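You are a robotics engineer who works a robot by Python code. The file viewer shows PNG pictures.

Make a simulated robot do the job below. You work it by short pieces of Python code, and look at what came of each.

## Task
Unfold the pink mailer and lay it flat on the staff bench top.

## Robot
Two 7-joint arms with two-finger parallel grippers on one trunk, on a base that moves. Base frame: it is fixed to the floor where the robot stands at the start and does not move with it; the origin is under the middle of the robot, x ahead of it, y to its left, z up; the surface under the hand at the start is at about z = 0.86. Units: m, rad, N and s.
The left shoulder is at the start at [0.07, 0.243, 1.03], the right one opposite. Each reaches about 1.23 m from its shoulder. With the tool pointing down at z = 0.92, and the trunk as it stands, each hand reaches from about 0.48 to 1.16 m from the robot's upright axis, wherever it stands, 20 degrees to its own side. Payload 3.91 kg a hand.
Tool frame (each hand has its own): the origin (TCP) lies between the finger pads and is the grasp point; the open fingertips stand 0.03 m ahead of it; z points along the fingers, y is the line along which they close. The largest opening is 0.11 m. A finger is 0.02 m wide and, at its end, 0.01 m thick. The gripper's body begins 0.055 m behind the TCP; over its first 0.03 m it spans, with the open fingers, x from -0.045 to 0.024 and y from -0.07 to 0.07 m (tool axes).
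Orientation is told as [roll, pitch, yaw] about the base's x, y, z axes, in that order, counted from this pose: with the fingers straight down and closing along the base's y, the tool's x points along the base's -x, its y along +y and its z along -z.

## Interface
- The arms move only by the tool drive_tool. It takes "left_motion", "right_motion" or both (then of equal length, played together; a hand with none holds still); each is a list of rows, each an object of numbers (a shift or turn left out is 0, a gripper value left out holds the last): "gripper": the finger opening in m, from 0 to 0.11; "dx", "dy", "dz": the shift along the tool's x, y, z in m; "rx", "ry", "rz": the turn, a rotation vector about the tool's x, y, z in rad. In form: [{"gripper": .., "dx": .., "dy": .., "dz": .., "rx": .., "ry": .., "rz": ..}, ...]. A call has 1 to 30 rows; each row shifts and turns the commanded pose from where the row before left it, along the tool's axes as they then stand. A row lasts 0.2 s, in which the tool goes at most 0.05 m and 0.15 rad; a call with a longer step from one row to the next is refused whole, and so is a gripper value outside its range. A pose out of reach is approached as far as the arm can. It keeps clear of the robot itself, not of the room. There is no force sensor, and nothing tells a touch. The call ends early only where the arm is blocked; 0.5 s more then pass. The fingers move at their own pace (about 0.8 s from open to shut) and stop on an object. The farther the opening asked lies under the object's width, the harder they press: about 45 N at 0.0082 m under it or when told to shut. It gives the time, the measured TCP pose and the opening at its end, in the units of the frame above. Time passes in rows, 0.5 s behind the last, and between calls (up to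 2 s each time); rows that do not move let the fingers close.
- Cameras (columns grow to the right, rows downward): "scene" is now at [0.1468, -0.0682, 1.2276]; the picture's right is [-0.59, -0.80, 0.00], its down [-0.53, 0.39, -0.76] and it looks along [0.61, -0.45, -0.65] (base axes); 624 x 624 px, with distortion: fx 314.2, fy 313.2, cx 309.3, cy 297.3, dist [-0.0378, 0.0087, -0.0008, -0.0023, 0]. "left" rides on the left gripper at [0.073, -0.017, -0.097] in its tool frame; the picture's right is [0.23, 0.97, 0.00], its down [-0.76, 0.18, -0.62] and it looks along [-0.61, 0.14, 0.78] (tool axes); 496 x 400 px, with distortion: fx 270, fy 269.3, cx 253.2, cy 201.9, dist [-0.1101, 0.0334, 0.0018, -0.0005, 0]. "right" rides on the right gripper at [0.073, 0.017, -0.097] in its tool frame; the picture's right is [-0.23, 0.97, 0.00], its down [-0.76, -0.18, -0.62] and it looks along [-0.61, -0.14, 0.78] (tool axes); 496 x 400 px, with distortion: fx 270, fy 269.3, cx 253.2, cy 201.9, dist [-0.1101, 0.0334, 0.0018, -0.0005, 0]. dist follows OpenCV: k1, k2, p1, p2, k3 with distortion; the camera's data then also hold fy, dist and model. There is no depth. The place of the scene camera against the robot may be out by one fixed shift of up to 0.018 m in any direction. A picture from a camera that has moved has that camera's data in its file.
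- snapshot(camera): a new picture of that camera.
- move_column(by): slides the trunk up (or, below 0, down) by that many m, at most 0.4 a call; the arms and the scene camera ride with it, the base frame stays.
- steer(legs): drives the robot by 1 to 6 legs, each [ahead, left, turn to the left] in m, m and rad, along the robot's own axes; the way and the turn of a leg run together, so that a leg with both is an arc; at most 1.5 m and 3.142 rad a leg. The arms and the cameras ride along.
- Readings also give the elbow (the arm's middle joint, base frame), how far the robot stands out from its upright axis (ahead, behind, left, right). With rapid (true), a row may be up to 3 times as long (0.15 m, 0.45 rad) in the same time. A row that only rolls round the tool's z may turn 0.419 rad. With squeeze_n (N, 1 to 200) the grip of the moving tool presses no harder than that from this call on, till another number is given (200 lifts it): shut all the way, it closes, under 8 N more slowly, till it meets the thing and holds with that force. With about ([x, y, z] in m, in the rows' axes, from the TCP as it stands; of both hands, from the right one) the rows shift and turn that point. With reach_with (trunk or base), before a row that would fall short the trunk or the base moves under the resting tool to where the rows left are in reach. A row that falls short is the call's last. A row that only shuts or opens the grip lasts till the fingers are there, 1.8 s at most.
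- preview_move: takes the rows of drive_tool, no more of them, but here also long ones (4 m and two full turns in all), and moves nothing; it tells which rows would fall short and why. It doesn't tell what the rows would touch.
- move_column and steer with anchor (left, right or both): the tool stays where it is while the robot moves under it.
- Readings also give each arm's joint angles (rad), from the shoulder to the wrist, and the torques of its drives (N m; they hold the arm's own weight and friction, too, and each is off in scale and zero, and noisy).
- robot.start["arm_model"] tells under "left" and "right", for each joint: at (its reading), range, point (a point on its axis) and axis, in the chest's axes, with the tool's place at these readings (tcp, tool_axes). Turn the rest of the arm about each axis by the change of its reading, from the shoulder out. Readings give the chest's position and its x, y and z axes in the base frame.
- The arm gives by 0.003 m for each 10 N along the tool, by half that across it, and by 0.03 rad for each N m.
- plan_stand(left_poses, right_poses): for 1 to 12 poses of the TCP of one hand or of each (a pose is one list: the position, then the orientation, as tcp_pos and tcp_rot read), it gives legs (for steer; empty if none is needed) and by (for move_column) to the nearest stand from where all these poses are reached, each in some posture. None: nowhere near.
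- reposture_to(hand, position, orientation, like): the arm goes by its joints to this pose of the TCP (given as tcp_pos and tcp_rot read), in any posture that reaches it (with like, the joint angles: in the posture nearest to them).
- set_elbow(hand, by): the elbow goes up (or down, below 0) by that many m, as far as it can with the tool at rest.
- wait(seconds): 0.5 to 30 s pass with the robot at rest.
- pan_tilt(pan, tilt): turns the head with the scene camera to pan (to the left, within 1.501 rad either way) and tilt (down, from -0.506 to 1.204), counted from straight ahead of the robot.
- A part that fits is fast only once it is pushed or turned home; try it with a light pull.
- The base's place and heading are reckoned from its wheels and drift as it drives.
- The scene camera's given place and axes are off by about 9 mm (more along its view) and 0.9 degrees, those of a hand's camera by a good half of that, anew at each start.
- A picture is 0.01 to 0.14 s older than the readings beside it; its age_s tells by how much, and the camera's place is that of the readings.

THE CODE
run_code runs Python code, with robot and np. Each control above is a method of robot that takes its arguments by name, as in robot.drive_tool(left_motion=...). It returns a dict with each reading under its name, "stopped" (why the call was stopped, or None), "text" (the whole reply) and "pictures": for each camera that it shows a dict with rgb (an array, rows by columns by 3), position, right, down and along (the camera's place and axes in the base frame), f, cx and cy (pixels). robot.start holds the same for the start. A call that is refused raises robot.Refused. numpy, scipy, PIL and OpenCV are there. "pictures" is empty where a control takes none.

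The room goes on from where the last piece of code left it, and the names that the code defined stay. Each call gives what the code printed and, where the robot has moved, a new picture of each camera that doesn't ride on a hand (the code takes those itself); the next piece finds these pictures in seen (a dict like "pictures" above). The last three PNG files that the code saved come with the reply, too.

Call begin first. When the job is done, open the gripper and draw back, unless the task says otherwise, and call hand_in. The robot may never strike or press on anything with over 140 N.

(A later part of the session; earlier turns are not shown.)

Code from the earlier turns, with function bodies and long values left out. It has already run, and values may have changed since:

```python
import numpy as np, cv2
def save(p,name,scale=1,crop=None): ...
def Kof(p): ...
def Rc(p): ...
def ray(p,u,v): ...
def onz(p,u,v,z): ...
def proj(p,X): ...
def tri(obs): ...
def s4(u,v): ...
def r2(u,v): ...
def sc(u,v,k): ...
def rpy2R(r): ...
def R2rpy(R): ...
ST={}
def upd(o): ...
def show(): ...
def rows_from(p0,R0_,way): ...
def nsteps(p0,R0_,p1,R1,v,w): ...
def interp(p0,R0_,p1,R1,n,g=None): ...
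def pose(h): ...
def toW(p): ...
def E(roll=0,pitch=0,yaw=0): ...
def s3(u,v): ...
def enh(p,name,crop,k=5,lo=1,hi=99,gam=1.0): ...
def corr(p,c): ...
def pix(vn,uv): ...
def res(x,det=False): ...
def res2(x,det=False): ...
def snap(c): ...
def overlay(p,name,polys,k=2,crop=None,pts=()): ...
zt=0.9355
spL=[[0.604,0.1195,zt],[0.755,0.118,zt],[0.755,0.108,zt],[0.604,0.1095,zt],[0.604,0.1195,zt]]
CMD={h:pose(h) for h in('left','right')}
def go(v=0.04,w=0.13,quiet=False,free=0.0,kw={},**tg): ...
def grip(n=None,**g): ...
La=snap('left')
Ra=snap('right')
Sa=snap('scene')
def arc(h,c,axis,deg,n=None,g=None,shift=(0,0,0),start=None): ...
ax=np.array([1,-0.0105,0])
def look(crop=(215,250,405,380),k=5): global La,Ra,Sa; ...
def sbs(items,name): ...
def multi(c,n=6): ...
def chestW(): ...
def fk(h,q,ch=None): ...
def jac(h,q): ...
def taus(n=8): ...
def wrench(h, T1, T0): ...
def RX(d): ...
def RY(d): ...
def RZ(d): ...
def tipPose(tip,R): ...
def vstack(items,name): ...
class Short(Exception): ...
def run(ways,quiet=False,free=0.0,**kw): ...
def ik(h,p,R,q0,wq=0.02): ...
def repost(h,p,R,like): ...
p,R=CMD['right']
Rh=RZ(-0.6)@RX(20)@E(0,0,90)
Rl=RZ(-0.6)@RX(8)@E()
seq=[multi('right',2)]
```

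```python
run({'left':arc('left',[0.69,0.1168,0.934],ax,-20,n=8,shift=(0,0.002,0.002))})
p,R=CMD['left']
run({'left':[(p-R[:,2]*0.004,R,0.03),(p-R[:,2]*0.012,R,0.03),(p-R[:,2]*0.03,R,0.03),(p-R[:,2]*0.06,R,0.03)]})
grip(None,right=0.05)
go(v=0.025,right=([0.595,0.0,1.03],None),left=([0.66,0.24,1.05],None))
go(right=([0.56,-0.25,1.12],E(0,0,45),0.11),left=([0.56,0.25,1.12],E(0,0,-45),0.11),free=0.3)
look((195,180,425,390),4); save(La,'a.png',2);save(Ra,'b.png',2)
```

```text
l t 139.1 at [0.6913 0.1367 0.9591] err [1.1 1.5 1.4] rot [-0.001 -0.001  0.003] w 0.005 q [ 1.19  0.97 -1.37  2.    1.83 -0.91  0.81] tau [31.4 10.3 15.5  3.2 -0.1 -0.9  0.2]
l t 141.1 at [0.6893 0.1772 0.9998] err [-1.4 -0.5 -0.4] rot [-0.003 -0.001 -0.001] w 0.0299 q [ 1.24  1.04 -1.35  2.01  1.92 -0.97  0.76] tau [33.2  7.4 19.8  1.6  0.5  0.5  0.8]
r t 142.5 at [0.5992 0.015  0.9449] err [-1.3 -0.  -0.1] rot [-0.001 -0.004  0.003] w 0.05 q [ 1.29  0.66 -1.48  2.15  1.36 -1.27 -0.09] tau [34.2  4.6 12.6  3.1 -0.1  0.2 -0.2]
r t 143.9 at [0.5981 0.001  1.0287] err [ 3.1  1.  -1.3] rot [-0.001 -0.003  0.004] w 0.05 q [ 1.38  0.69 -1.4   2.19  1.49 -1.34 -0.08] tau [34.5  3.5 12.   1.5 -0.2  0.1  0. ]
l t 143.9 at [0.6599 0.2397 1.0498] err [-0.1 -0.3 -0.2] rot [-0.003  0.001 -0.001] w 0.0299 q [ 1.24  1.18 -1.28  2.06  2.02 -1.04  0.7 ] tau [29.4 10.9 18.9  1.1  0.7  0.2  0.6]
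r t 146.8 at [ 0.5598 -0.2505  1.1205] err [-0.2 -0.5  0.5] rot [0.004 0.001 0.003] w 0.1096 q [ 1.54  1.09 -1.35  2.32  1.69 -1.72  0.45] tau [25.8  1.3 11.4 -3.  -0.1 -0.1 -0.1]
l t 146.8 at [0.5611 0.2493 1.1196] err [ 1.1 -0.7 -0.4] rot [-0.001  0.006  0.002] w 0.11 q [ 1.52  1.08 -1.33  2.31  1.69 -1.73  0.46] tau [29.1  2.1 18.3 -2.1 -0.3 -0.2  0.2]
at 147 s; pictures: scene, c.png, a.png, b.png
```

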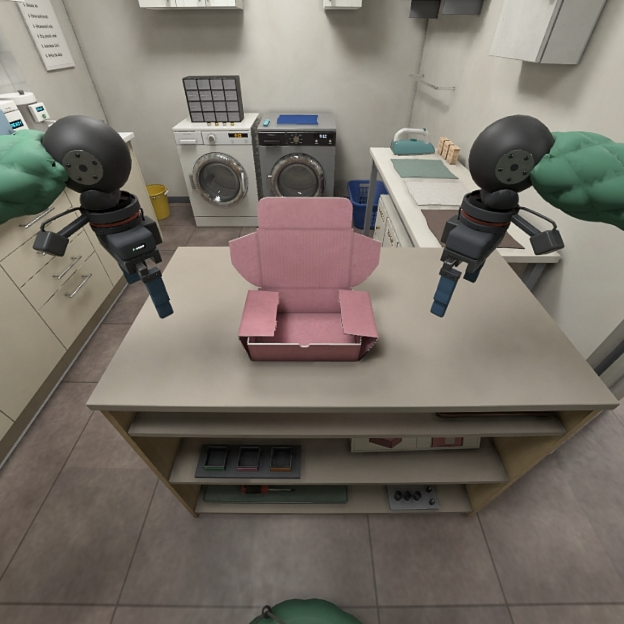

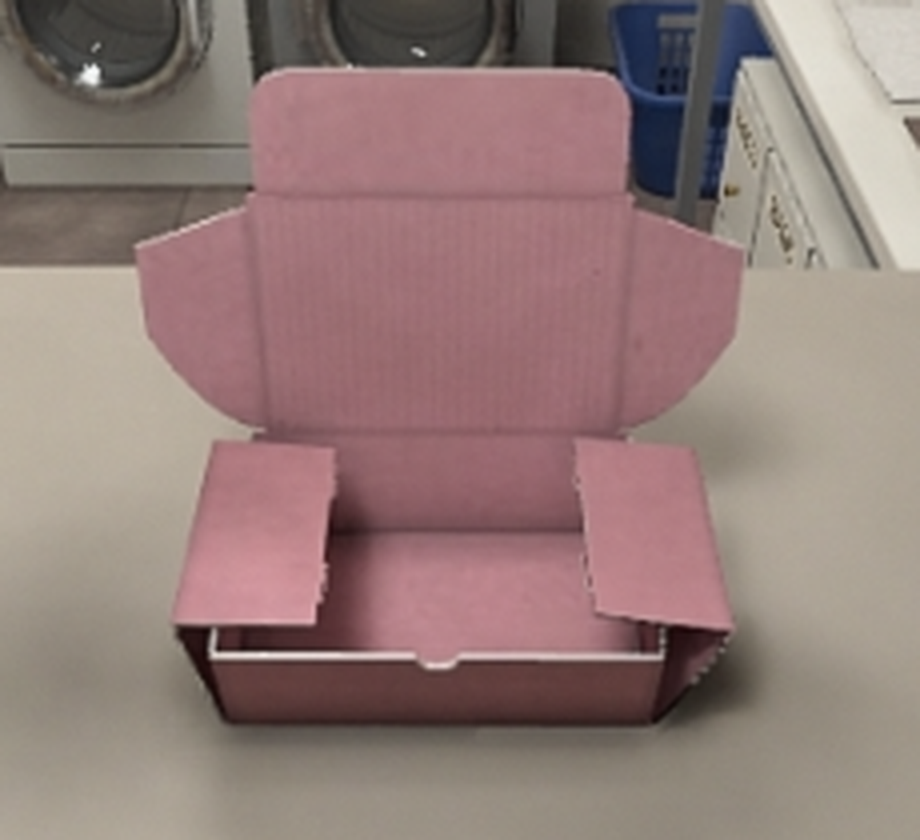

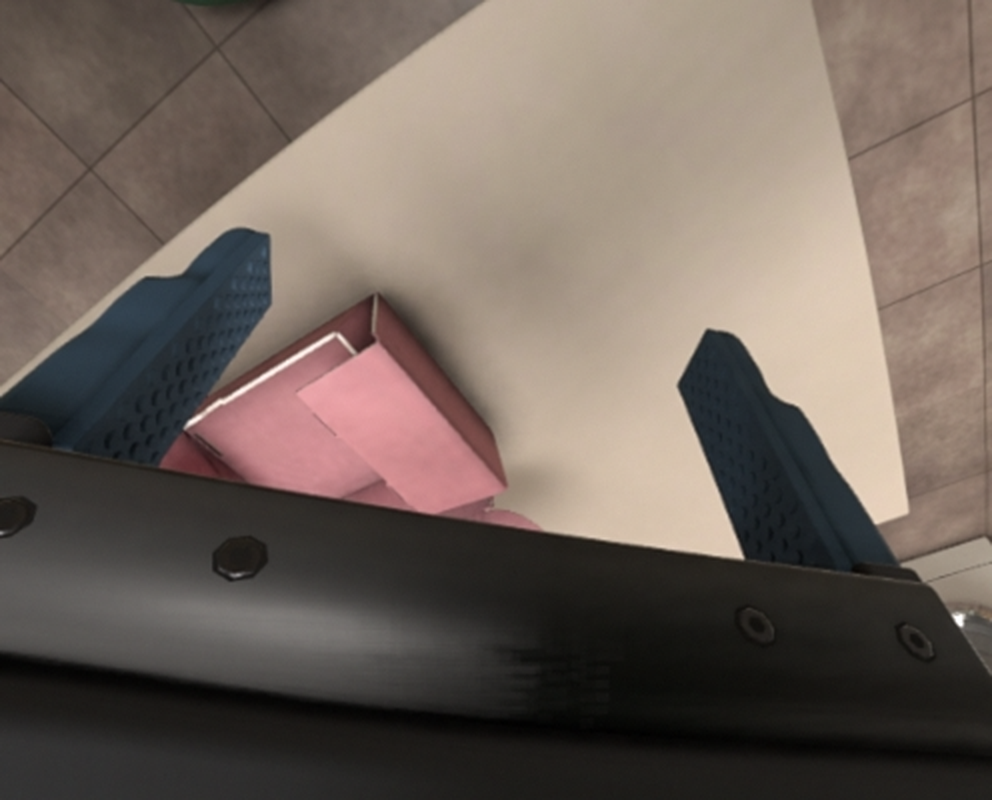

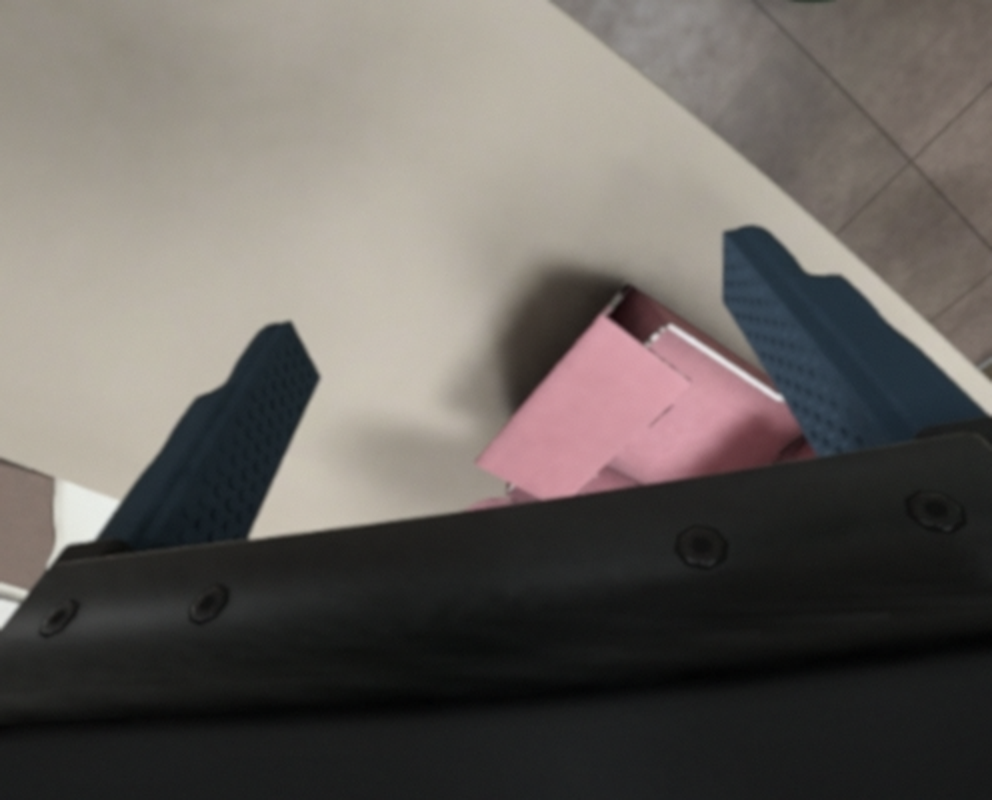

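```python
def cs(u,v,crop,k): return (crop[0]+(u+.5)/k-.5,crop[1]+(v+.5)/k-.5)
c4=lambda u,v: cs(u,v,(195,180),4)
for n,s_,l_ in [('L B front',(174,625),(378,342)),('L edge front',(316,624),(298,392)),('L B back',(214,441),(507,487)),('L A front',(224,722),(377,294)),('front top L',(211,656),(336,334))]:
    print(n,tri([(Sa,*c4(*s_)),(La,*r2(*l_))]))
for n,s_,l_ in [('R B front',(732,628),(607,316)),('R edge front',(596,612),(690,380)),('R B back',(693,449),(477,464)),('R A front',(655,722),(628,286)),('front top R',(662,657),(671,327))]:
    print(n,tri([(Sa,*c4(*s_)),(Ra,*r2(*l_))]))
print([onz(Sa,*uv,.8615) for uv in[(87,405),(622,406),(179,247),(500,250)]])
```

```text
L B front (array([0.608 , 0.1341, 0.9404]), [array([ 0., -0.]), array([-0. , -0.1])])
L edge front (array([0.6112, 0.062 , 0.9368]), [array([-0.,  0.]), array([-0., -0.])])
L B back (array([0.7541, 0.1335, 0.9409]), [array([-0. ,  0.2]), array([0. , 0.3])])
L A front (array([0.604 , 0.1168, 0.866 ]), [array([ 0.2, -0.3]), array([-0. , -0.6])])
front top L (array([0.5918, 0.1134, 0.9355]), [array([ 0.1, -0.2]), array([-0. , -0.4])])
R B front (array([ 0.6043, -0.152 ,  0.9385]), [array([0.1, 0.1]), array([-0. ,  0.2])])
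R edge front (array([ 0.6099, -0.0822,  0.9446]), [array([0.2, 0.4]), array([-0.1,  0.7])])
R B back (array([ 0.7502, -0.1537,  0.9368]), [array([-0. , -0.2]), array([ 0. , -0.3])])
R A front (array([ 0.6037, -0.1194,  0.8634]), [array([-0.2, -0.4]), array([-0. , -0.7])])
front top R (array([ 0.5897, -0.1139,  0.9347]), [array([-0.2, -0.3]), array([-0. , -0.6])])
[array([0.4972, 0.4269, 0.8615]), array([ 0.4794, -0.6364,  0.8615]), array([1.0775, 0.4189, 0.8615]), array([ 1.0521, -0.6557,  0.8615])]
at 147 s; pictures: none, as the robot has not moved
```

```python
Lp=RZ(-0.6)@RX(-6)@E(0,0,-90)
go(left=([0.67,0.01,1.03],Lp,0.06),right=([0.66,-0.2,1.08],E(0,0,-0.6),0.11),free=0.3)
go(v=0.03,left=tipPose([0.675,0.005,0.885],Lp),free=0.3)
def tau_avg(h,n=3):
    T=[ST[h+'_joint torques']]
    for i in range(n-1):
        upd(robot.wait(seconds=0.5)); T.append(ST[h+'_joint torques'])
    return np.mean(T,0)
def force(h,t1,t0):
    J=jac(h,ST[h+'_joint angles'])[:3]; s=np.array([1,1,.7,.7,.3,.3,.3])
    return np.linalg.lstsq(J.T/s[:,None],(t1-t0)/s,rcond=None)[0]
go(v=0.01,left=tipPose([0.675,0.005,0.872],Lp),free=0.3); t0=tau_avg('left')
for z in (0.868,0.866,0.864,0.862,0.860):
    go(left=tipPose([0.675,0.005,z],Lp),quiet=True); F=force('left',tau_avg('left'),t0)
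    print(z,np.round((pose('left')[0]-CMD['left'][0])*1000,1),F)
    if F[2]<-9: break
look((195,200,425,390),4)
```

```text
l t 149.4 at [0.6699 0.0088 1.0309] err [-0.1 -1.2  0.9] rot [-0.004  0.     0.005] w 0.0602 q [ 1.42  0.59 -1.43  2.    1.49 -1.57 -0.18] tau [39.8  1.8 18.9  2.2 -0.3  0.2  0.6]
r t 149.4 at [ 0.6618 -0.2016  1.0811] err [ 1.8 -1.6  1.1] rot [0.    0.    0.001] w 0.1096 q [ 1.49  0.92 -1.4   2.11  1.57 -1.68  1.2 ] tau [32.6  3.9 13.  -1.  -0.1 -0.3 -0.2]
l t 151.3 at [0.676  0.0105 0.9146] err [ 0.9  2.3 -0.2] rot [-0.001  0.003 -0.004] w 0.0602 q [ 1.31  0.59 -1.51  1.96  1.36 -1.47 -0.23] tau [40.8  2.9 18.3  3.1 -0.3 -0.4  0.2]
l t 152.1 at [0.6748 0.0105 0.9021] err [-0.3  2.3  0.3] rot [-0.003  0.003 -0.004] w 0.0602 q [ 1.3   0.58 -1.52  1.95  1.34 -1.46 -0.23] tau [41.8  4.7 19.2  4.1 -0.1 -0.1  0.2]
0.868 [0.6 2.1 0.1] [-0.6044  0.4907  1.0329]
0.866 [0.3 0.5 0.5] [-0.69   -0.0312  1.6027]
0.864 [-0.3  0.4  1.3] [-0.7228  0.1343  1.4359]
0.862 [-0.2  0.4  3.2] [-0.967   0.0337 -1.2733]
0.86 [-0.3  0.4  5.1] [-1.9791 -1.0295 -6.2647]
at 160 s; pictures: scene, a.png, b.png, c.png
```

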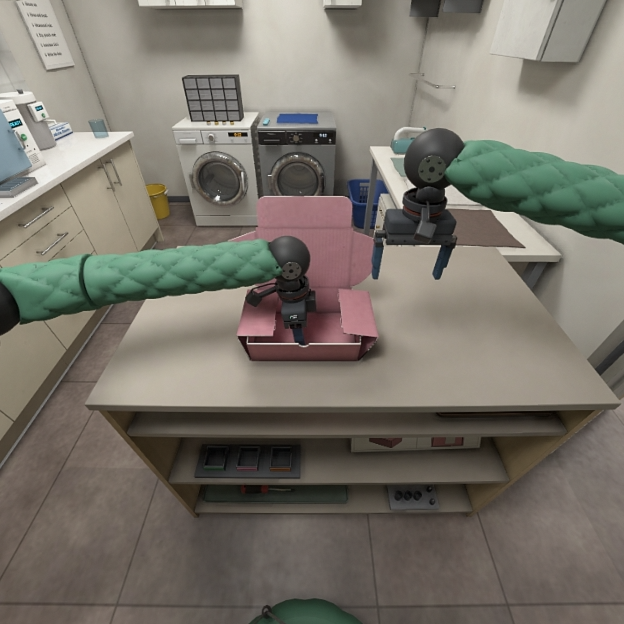

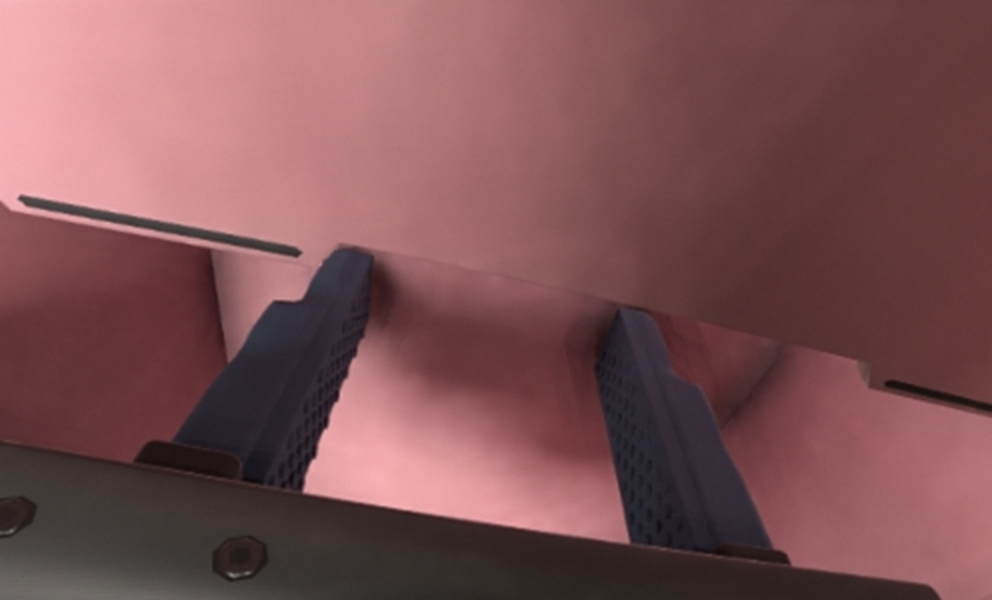

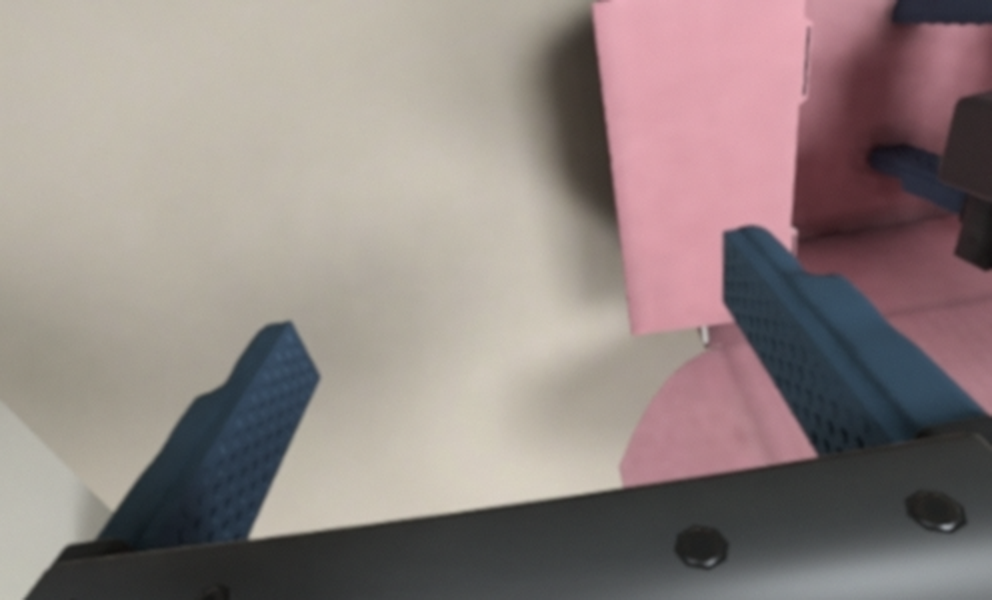

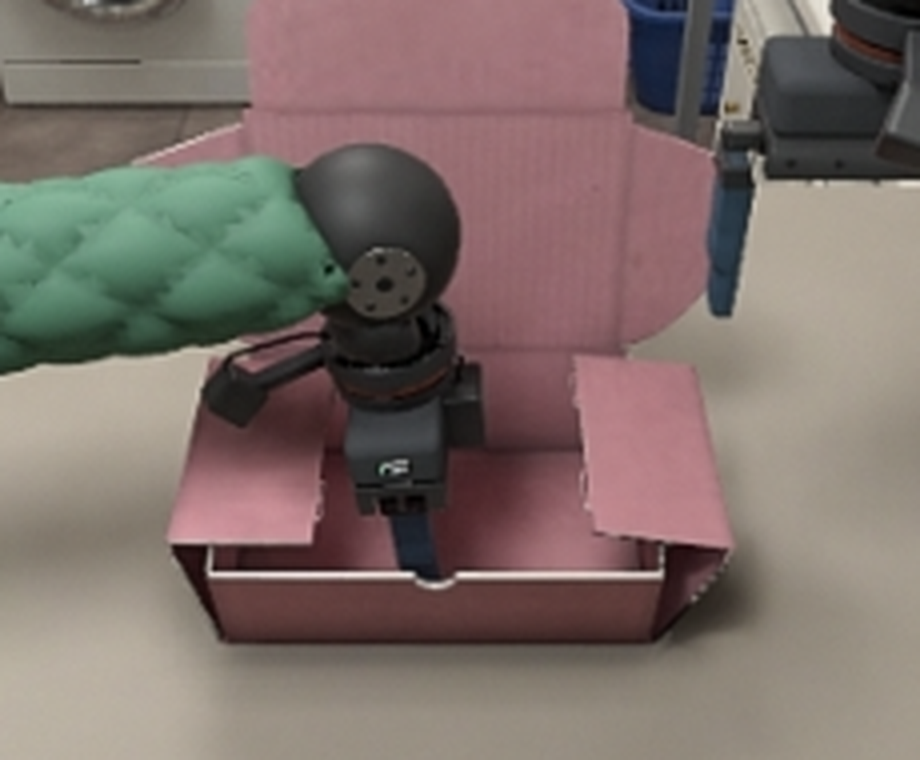

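```python
R0d=E(0,0,-0.6)
def pad(side,y,z,x=0.677,w=0.11,R=R0d):
    # tip of the inner finger's pad at (x,y,z); side=-1 right, +1 left
    return (np.array([x,y,z])-R[:,2]*0.03+side*R[:,1]*w/2,R)
go(right=pad(-1,-0.072,0.97),free=0.3)
go(v=0.02,right=pad(-1,-0.072,0.926),free=0.3)
way=[]
for a in np.linspace(24,-10,8):
    a=np.radians(a); way.append(pad(-1,-0.119+0.089*np.sin(a)+0.002,0.863+0.089*np.cos(a)-0.018))
run({'right':way})
look((195,200,455,390),4)
```

```text
r t 161.8 at [ 0.6767 -0.1286  0.9992] err [ 0.2 -1.6 -0.8] rot [0.    0.    0.001] w 0.1096 q [ 1.41  0.77 -1.45  2.04  1.46 -1.62  1.27] tau [34.9  5.1 12.5  0.9 -0.1 -0.2 -0.1]
r t 162.9 at [ 0.6758 -0.1265  0.9559] err [-0.6  0.4 -0.1] rot [0.    0.    0.001] w 0.1096 q [ 1.36  0.77 -1.49  2.04  1.4  -1.58  1.27] tau [34.3  4.9 13.2  2.4 -0.2 -0.1 -0.1]
r t 164.9 at [ 0.6771 -0.1875  0.9621] err [ 0.7 -0.1 -0.5] rot [ 0.002 -0.001  0.002] w 0.1097 q [ 1.37  0.88 -1.48  2.05  1.42 -1.57  1.18] tau [32.9  5.7 12.6  1.3 -0.2 -0.2 -0. ]
at 165 s; pictures: scene, a.png, b.png, c.png
```

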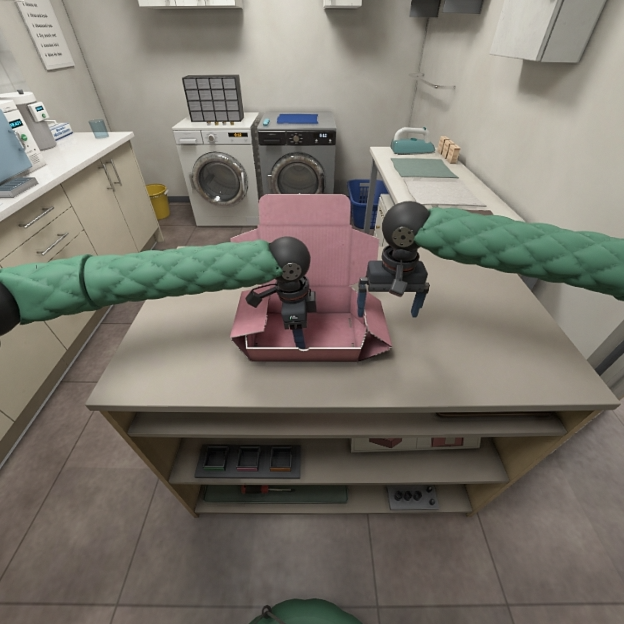

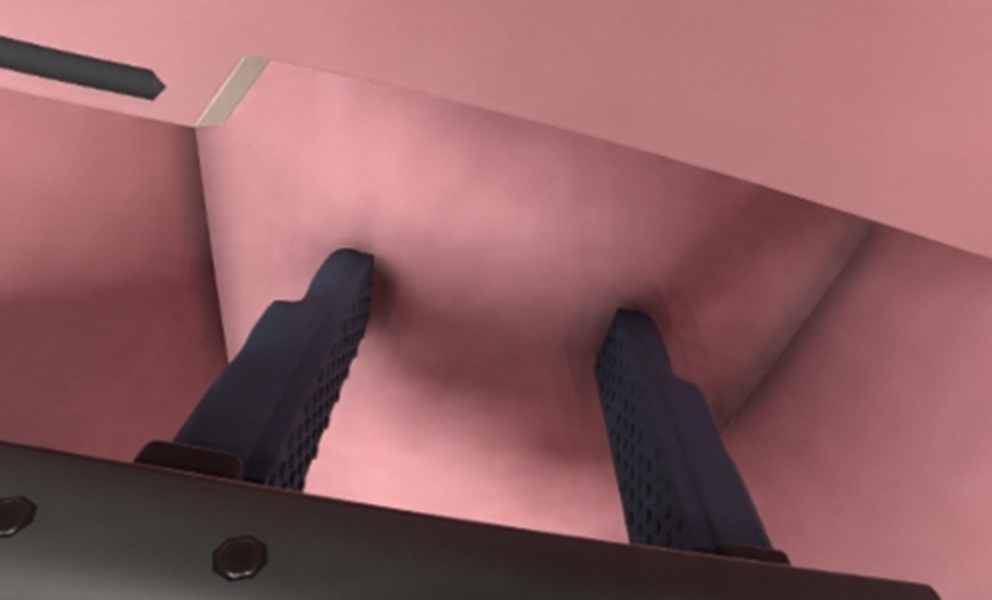

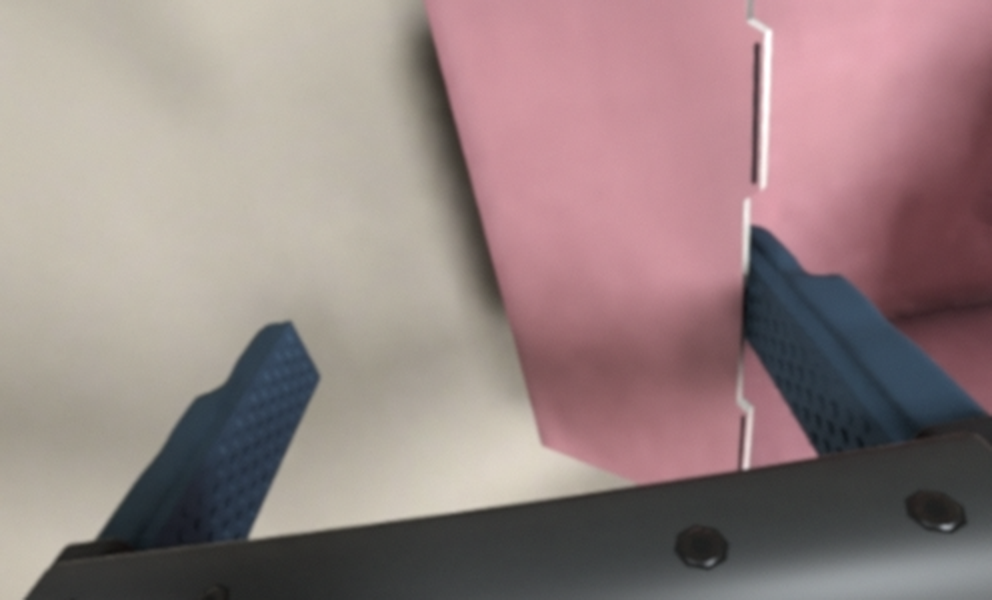

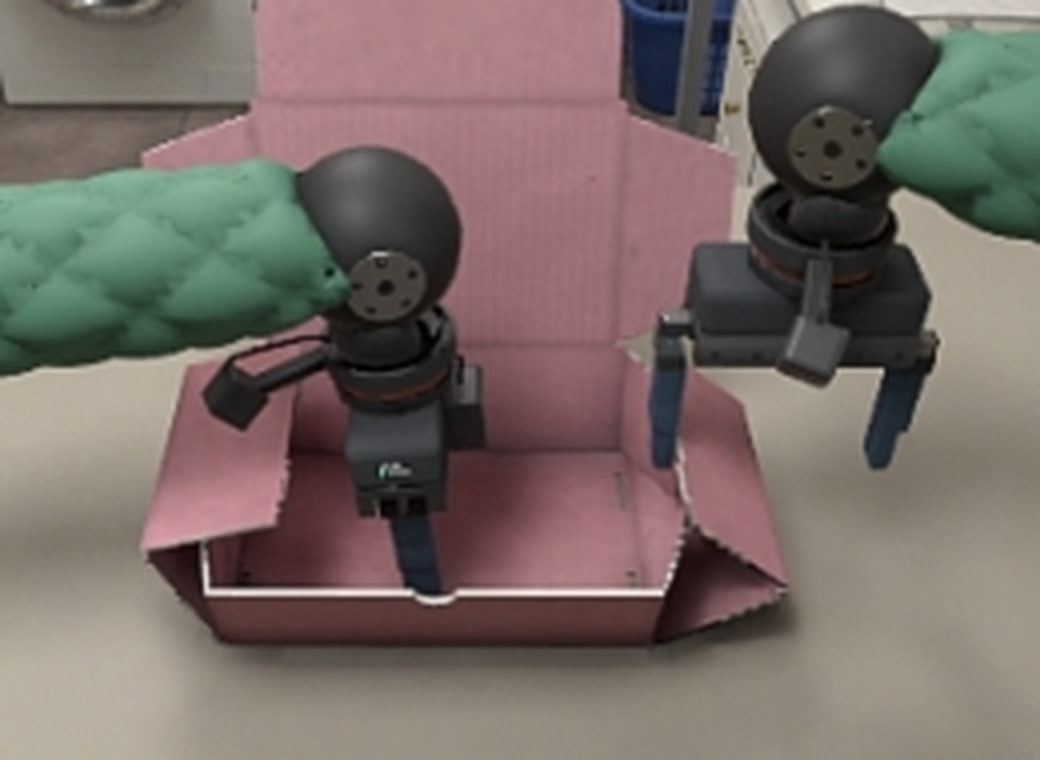

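```python
way=[]
for a in np.linspace(-14,-40,6):
    a=np.radians(a); way.append(pad(-1,-0.119+0.089*np.sin(a)+0.002,0.863+0.089*np.cos(a)-0.018))
run({'right':way})
way=[]
for a in np.linspace(15,-45,8):
    a=np.radians(a); way.append(pad(-1,-0.195+0.052*np.sin(a),0.865+0.052*np.cos(a)))
run({'right':way})
look((195,200,485,390),4)
```

```text
r t 167.1 at [ 0.6769 -0.2284  0.9431] err [ 0.5  0.8 -0.1] rot [0.    0.    0.001] w 0.1097 q [ 1.34  0.94 -1.48  2.05  1.4  -1.54  1.12] tau [31.8  8.  12.7  1.9 -0.  -0.2  0. ]
r t 169.0 at [ 0.6771 -0.2861  0.9328] err [0.6 0.7 1. ] rot [ 0.002 -0.     0.001] w 0.1097 q [ 1.34  1.04 -1.5   2.05  1.4  -1.51  1.02] tau [29.5  9.6 12.8  0.8 -0.4 -0.3 -0.2]
at 169 s; pictures: scene, a.png, b.png, c.png
```

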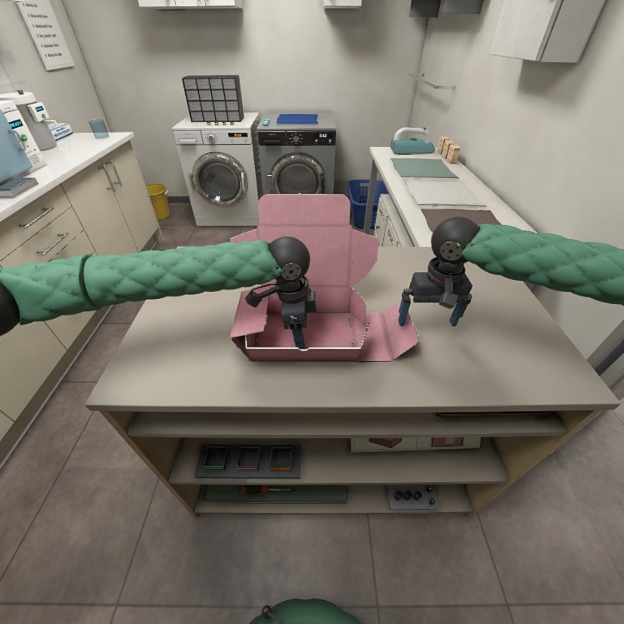

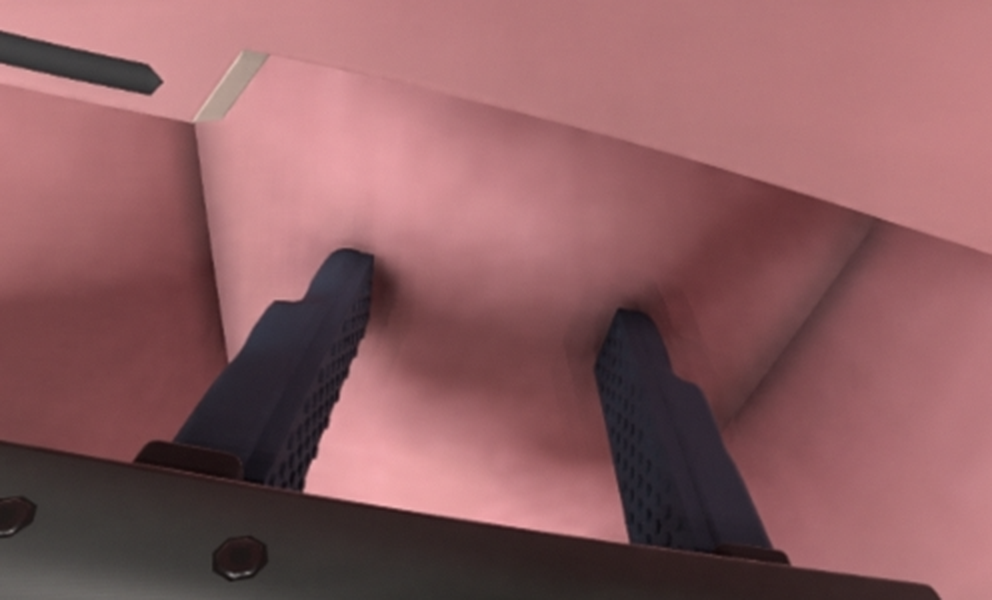

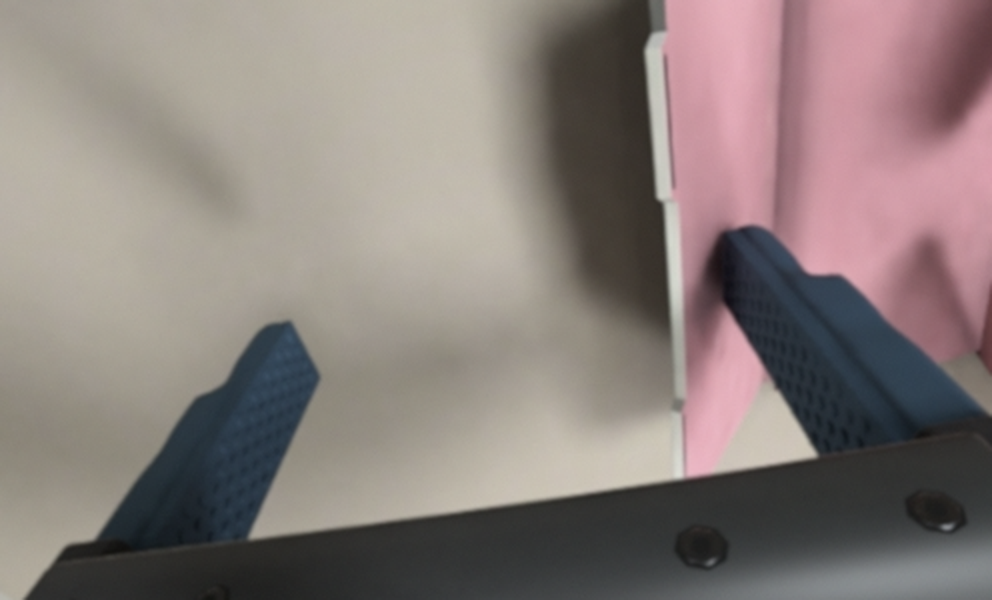

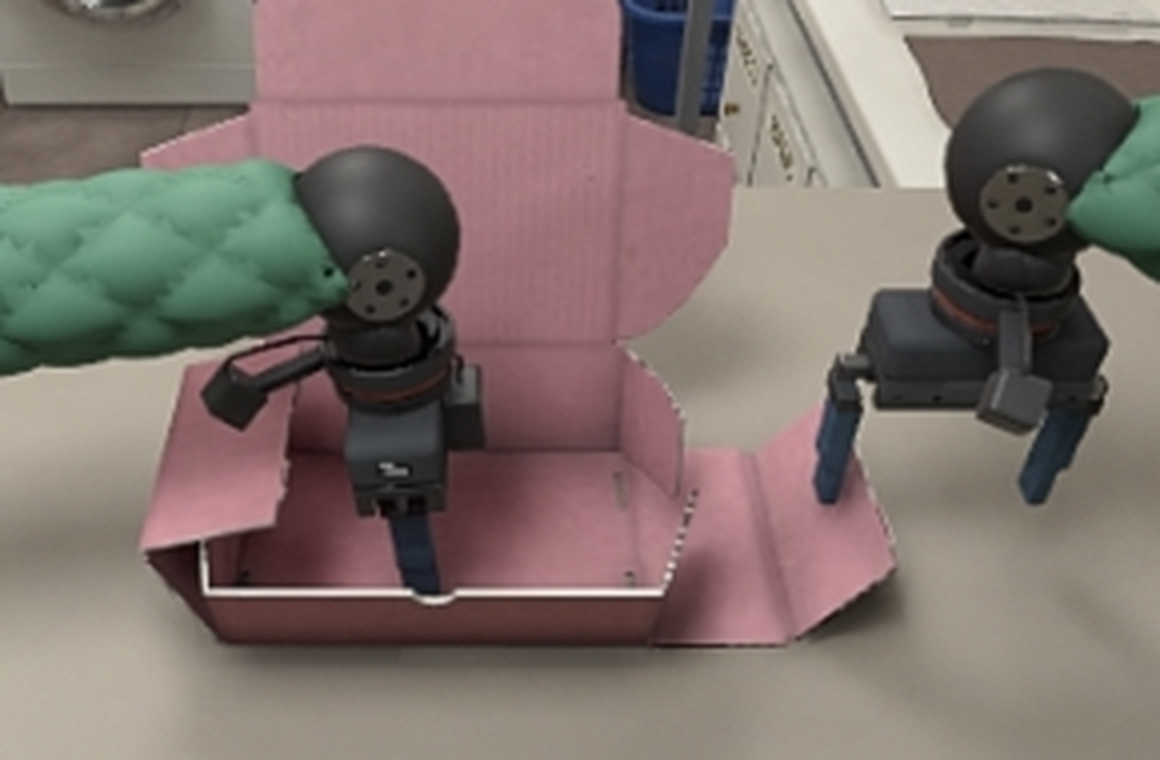

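```python
way=[]
for a in np.linspace(-52,-90,6):
    a=np.radians(a); way.append(pad(-1,-0.195+0.052*np.sin(a),0.864+0.052*np.cos(a)))
run({'right':way})
go(right=pad(-1,-0.247,0.8625))
Sflat=snap('scene')
go(v=0.02,right=pad(-1,-0.24,0.95))
go(right=([0.56,-0.22,0.97],E(0,-35,0)),free=0.3)
look((195,200,485,390),4); save(Sflat,'a.png',4,(195,200,485,390)); save(Ra,'b.png',2)
```

```text
r t 170.7 at [ 0.6777 -0.3013  0.8948] err [1.2 0.7 0.8] rot [ 0.002 -0.001  0.001] w 0.1097 q [ 1.29  1.05 -1.51  2.02  1.35 -1.46  0.99] tau [29.5 11.4 12.7  2.  -0.  -0.4  0. ]
r t 171.4 at [ 0.6774 -0.3015  0.8929] err [1.  0.5 0.4] rot [-0.    -0.001  0.001] w 0.1096 q [ 1.28  1.05 -1.51  2.02  1.35 -1.46  0.99] tau [29.   9.9 12.9  2.5 -0.1  0.  -0. ]
r t 172.8 at [ 0.6764 -0.2947  0.9829] err [-0.   0.3  2.9] rot [-0.    -0.001  0.001] w 0.1096 q [ 1.39  1.06 -1.46  2.06  1.46 -1.57  1.01] tau [29.5  7.5 12.9  0.5 -0.1 -0.1 -0.2]
r t 174.2 at [ 0.5614 -0.2188  0.971 ] err [1.4 1.2 1. ] rot [-0.002 -0.001 -0.004] w 0.1096 q [ 1.26  1.1  -1.53  2.53  0.68 -1.48  1.47] tau [22.5 10.8  9.3  3.4 -0.6  0.1 -0.1]
at 174 s; pictures: scene, c.png, a.png, b.png
```

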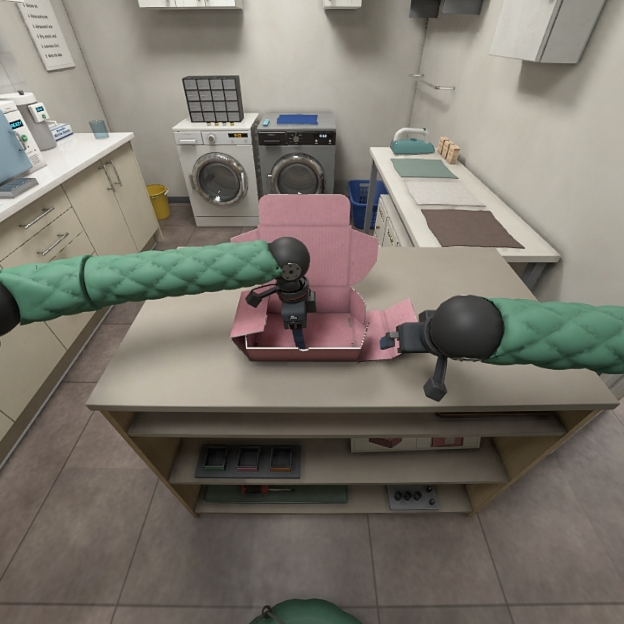

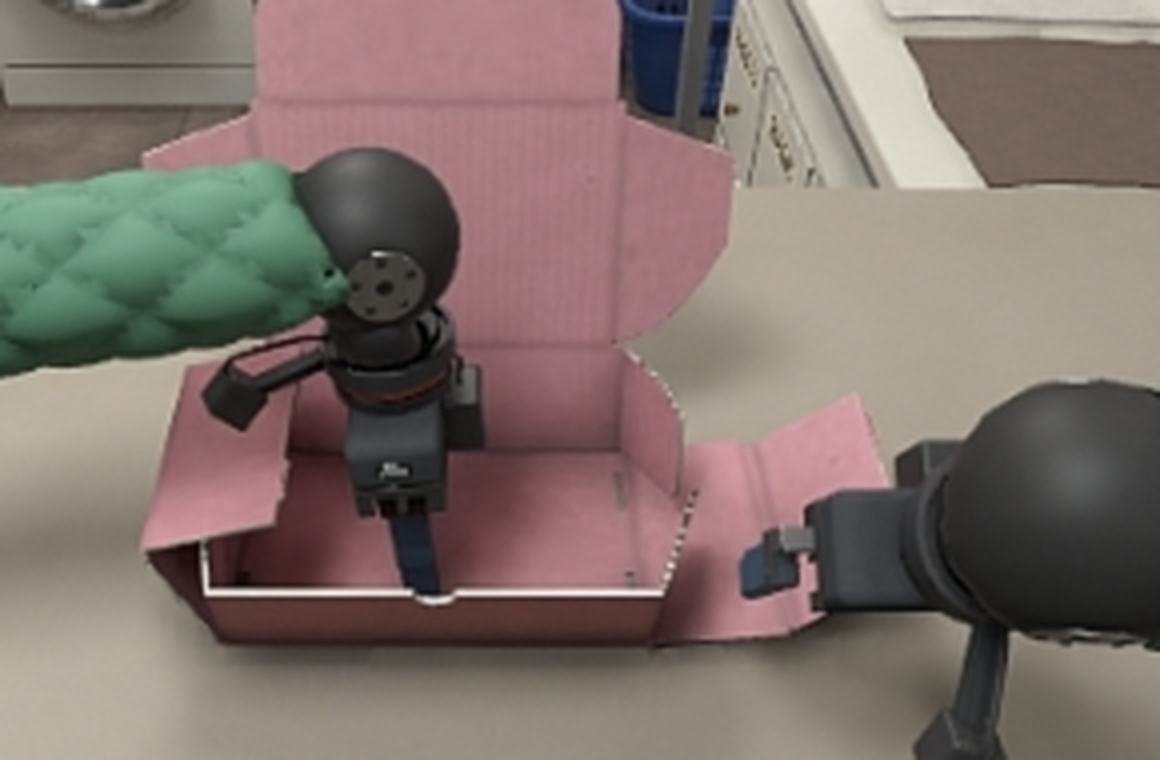

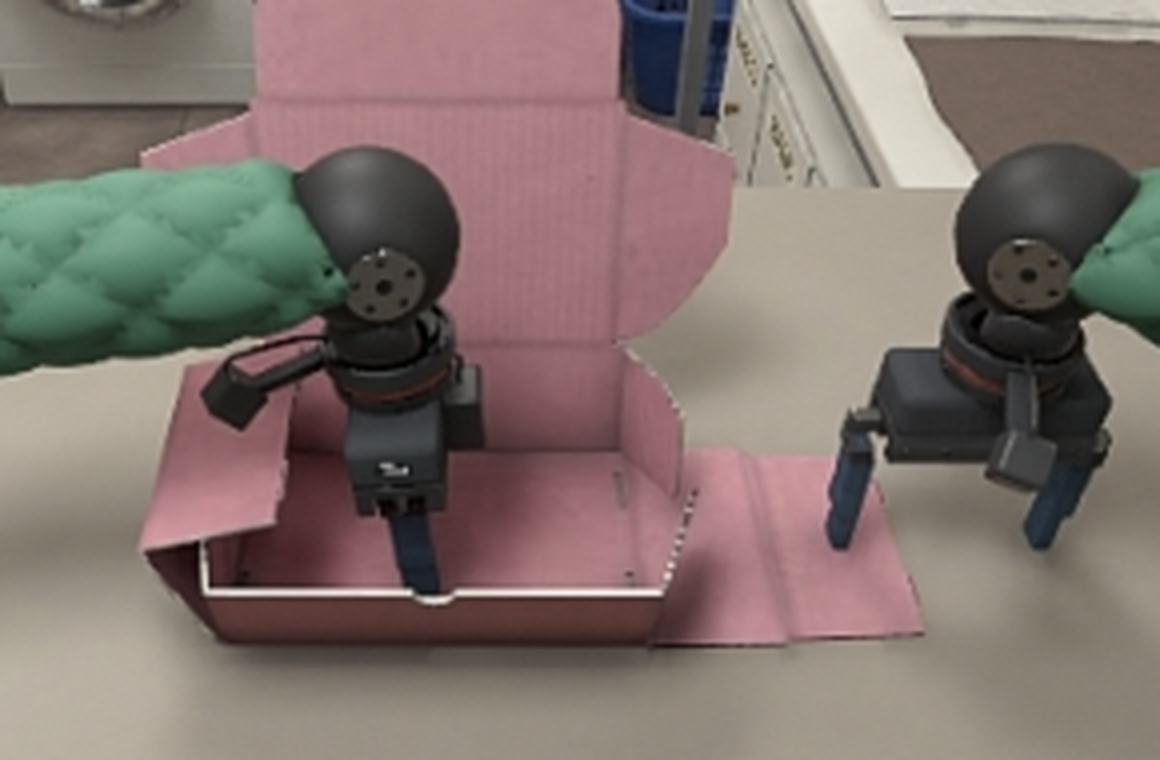

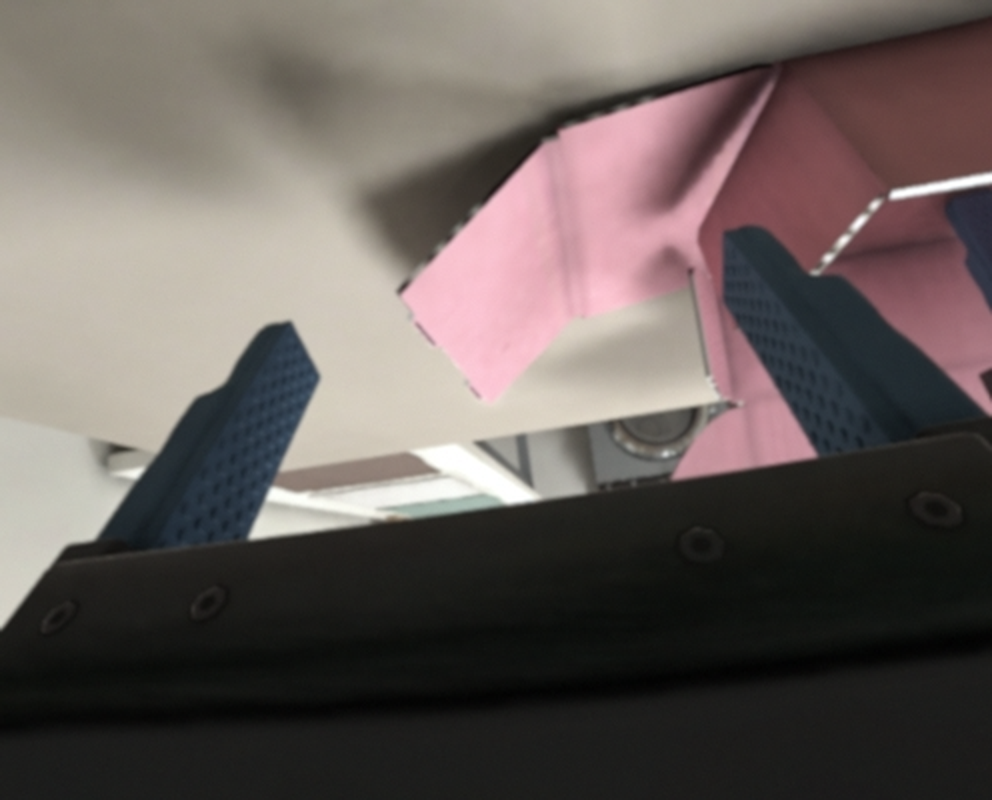

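```python
def onx(p,u,v,x):
    o,d=ray(p,u,v); return o+d*(x-o[0])/d[0]
def ony(p,u,v,y):
    o,d=ray(p,u,v); return o+d*(y-o[1])/d[1]
for uv in[(778,65),(558,130),(547,141),(399,294)]: print(onx(Ra,*r2(*uv),0.604))
cF=lambda u,v: cs(u,v,(195,200),4)
print([onz(Sflat,*cF(*uv),0.864) for uv in[(653,645),(785,645),(922,634),(742,450)]])
Rv=CMD['right']
go(right=([0.677,-0.225,0.97],R0d,0.04),free=0.3)
go(v=0.015,right=([0.677,-0.222,0.90],R0d),free=0.0)
t0=tau_avg('right')
go(right=([0.677,-0.222,0.888],R0d))
print(force('right',tau_avg('right'),t0))
Sflat=snap('scene')
upd(robot.wait(seconds=20))
go(v=0.02,right=([0.677,-0.222,0.98],R0d))
go(right=(*Rv,0.11),free=0.3)
look((195,200,485,390),4); save(Sflat,'a.png',4,(195,200,485,390)); save(Ra,'b.png',2)
```

```text
[ 0.604  -0.1202  0.8614]
[ 0.604  -0.1964  0.8696]
[ 0.604  -0.2008  0.8733]
[ 0.604  -0.2561  0.92  ]
[array([ 0.5997, -0.1195,  0.864 ]), array([ 0.5985, -0.1921,  0.864 ]), array([ 0.6046, -0.2701,  0.864 ]), array([ 0.7532, -0.1959,  0.864 ])]
r t 175.7 at [ 0.6791 -0.2247  0.9689] err [ 2.1  0.3 -1.1] rot [0.    0.003 0.001] w 0.0859 q [ 1.37  0.94 -1.47  2.06  1.43 -1.57  1.12] tau [32.4  6.9 12.5  1.6 -0.2 -0.2  0. ]
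r t 177.2 at [ 0.6783 -0.2203  0.9008] err [1.3 1.7 0.8] rot [-0.    -0.002 -0.002] w 0.0539 q [ 1.28  0.92 -1.5   2.03  1.33 -1.5   1.13] tau [31.9  9.8 13.1  2.2  0.2 -0.2 -0.2]
r t 179.2 at [ 0.6779 -0.2198  0.8931] err [0.9 2.2 5.1] rot [ 0.007 -0.003 -0.002] w 0.0404 q [ 1.28  0.92 -1.52  2.02  1.33 -1.48  1.12] tau [28.  10.6  9.6  1.  -0.5 -0.4 -0.2]
[ 1.822  -1.9223 -7.5584]
r t 201.6 at [ 0.6785 -0.2223  0.9826] err [ 1.5 -0.3  2.6] rot [ 0.001 -0.002 -0.005] w 0.0403 q [ 1.38  0.93 -1.46  2.06  1.44 -1.58  1.14] tau [32.5  6.  12.9  1.6 -0.1 -0.2 -0. ]
r t 203.0 at [ 0.5604 -0.2205  0.9706] err [-0.  -0.8  0.3] rot [ 0.005 -0.005 -0.002] w 0.1103 q [ 1.27  1.1  -1.54  2.53  0.67 -1.47  1.48] tau [22.3 10.1 10.1  3.6 -0.7 -0.  -0.2]
at 203 s; pictures: scene, c.png, a.png, b.png
```

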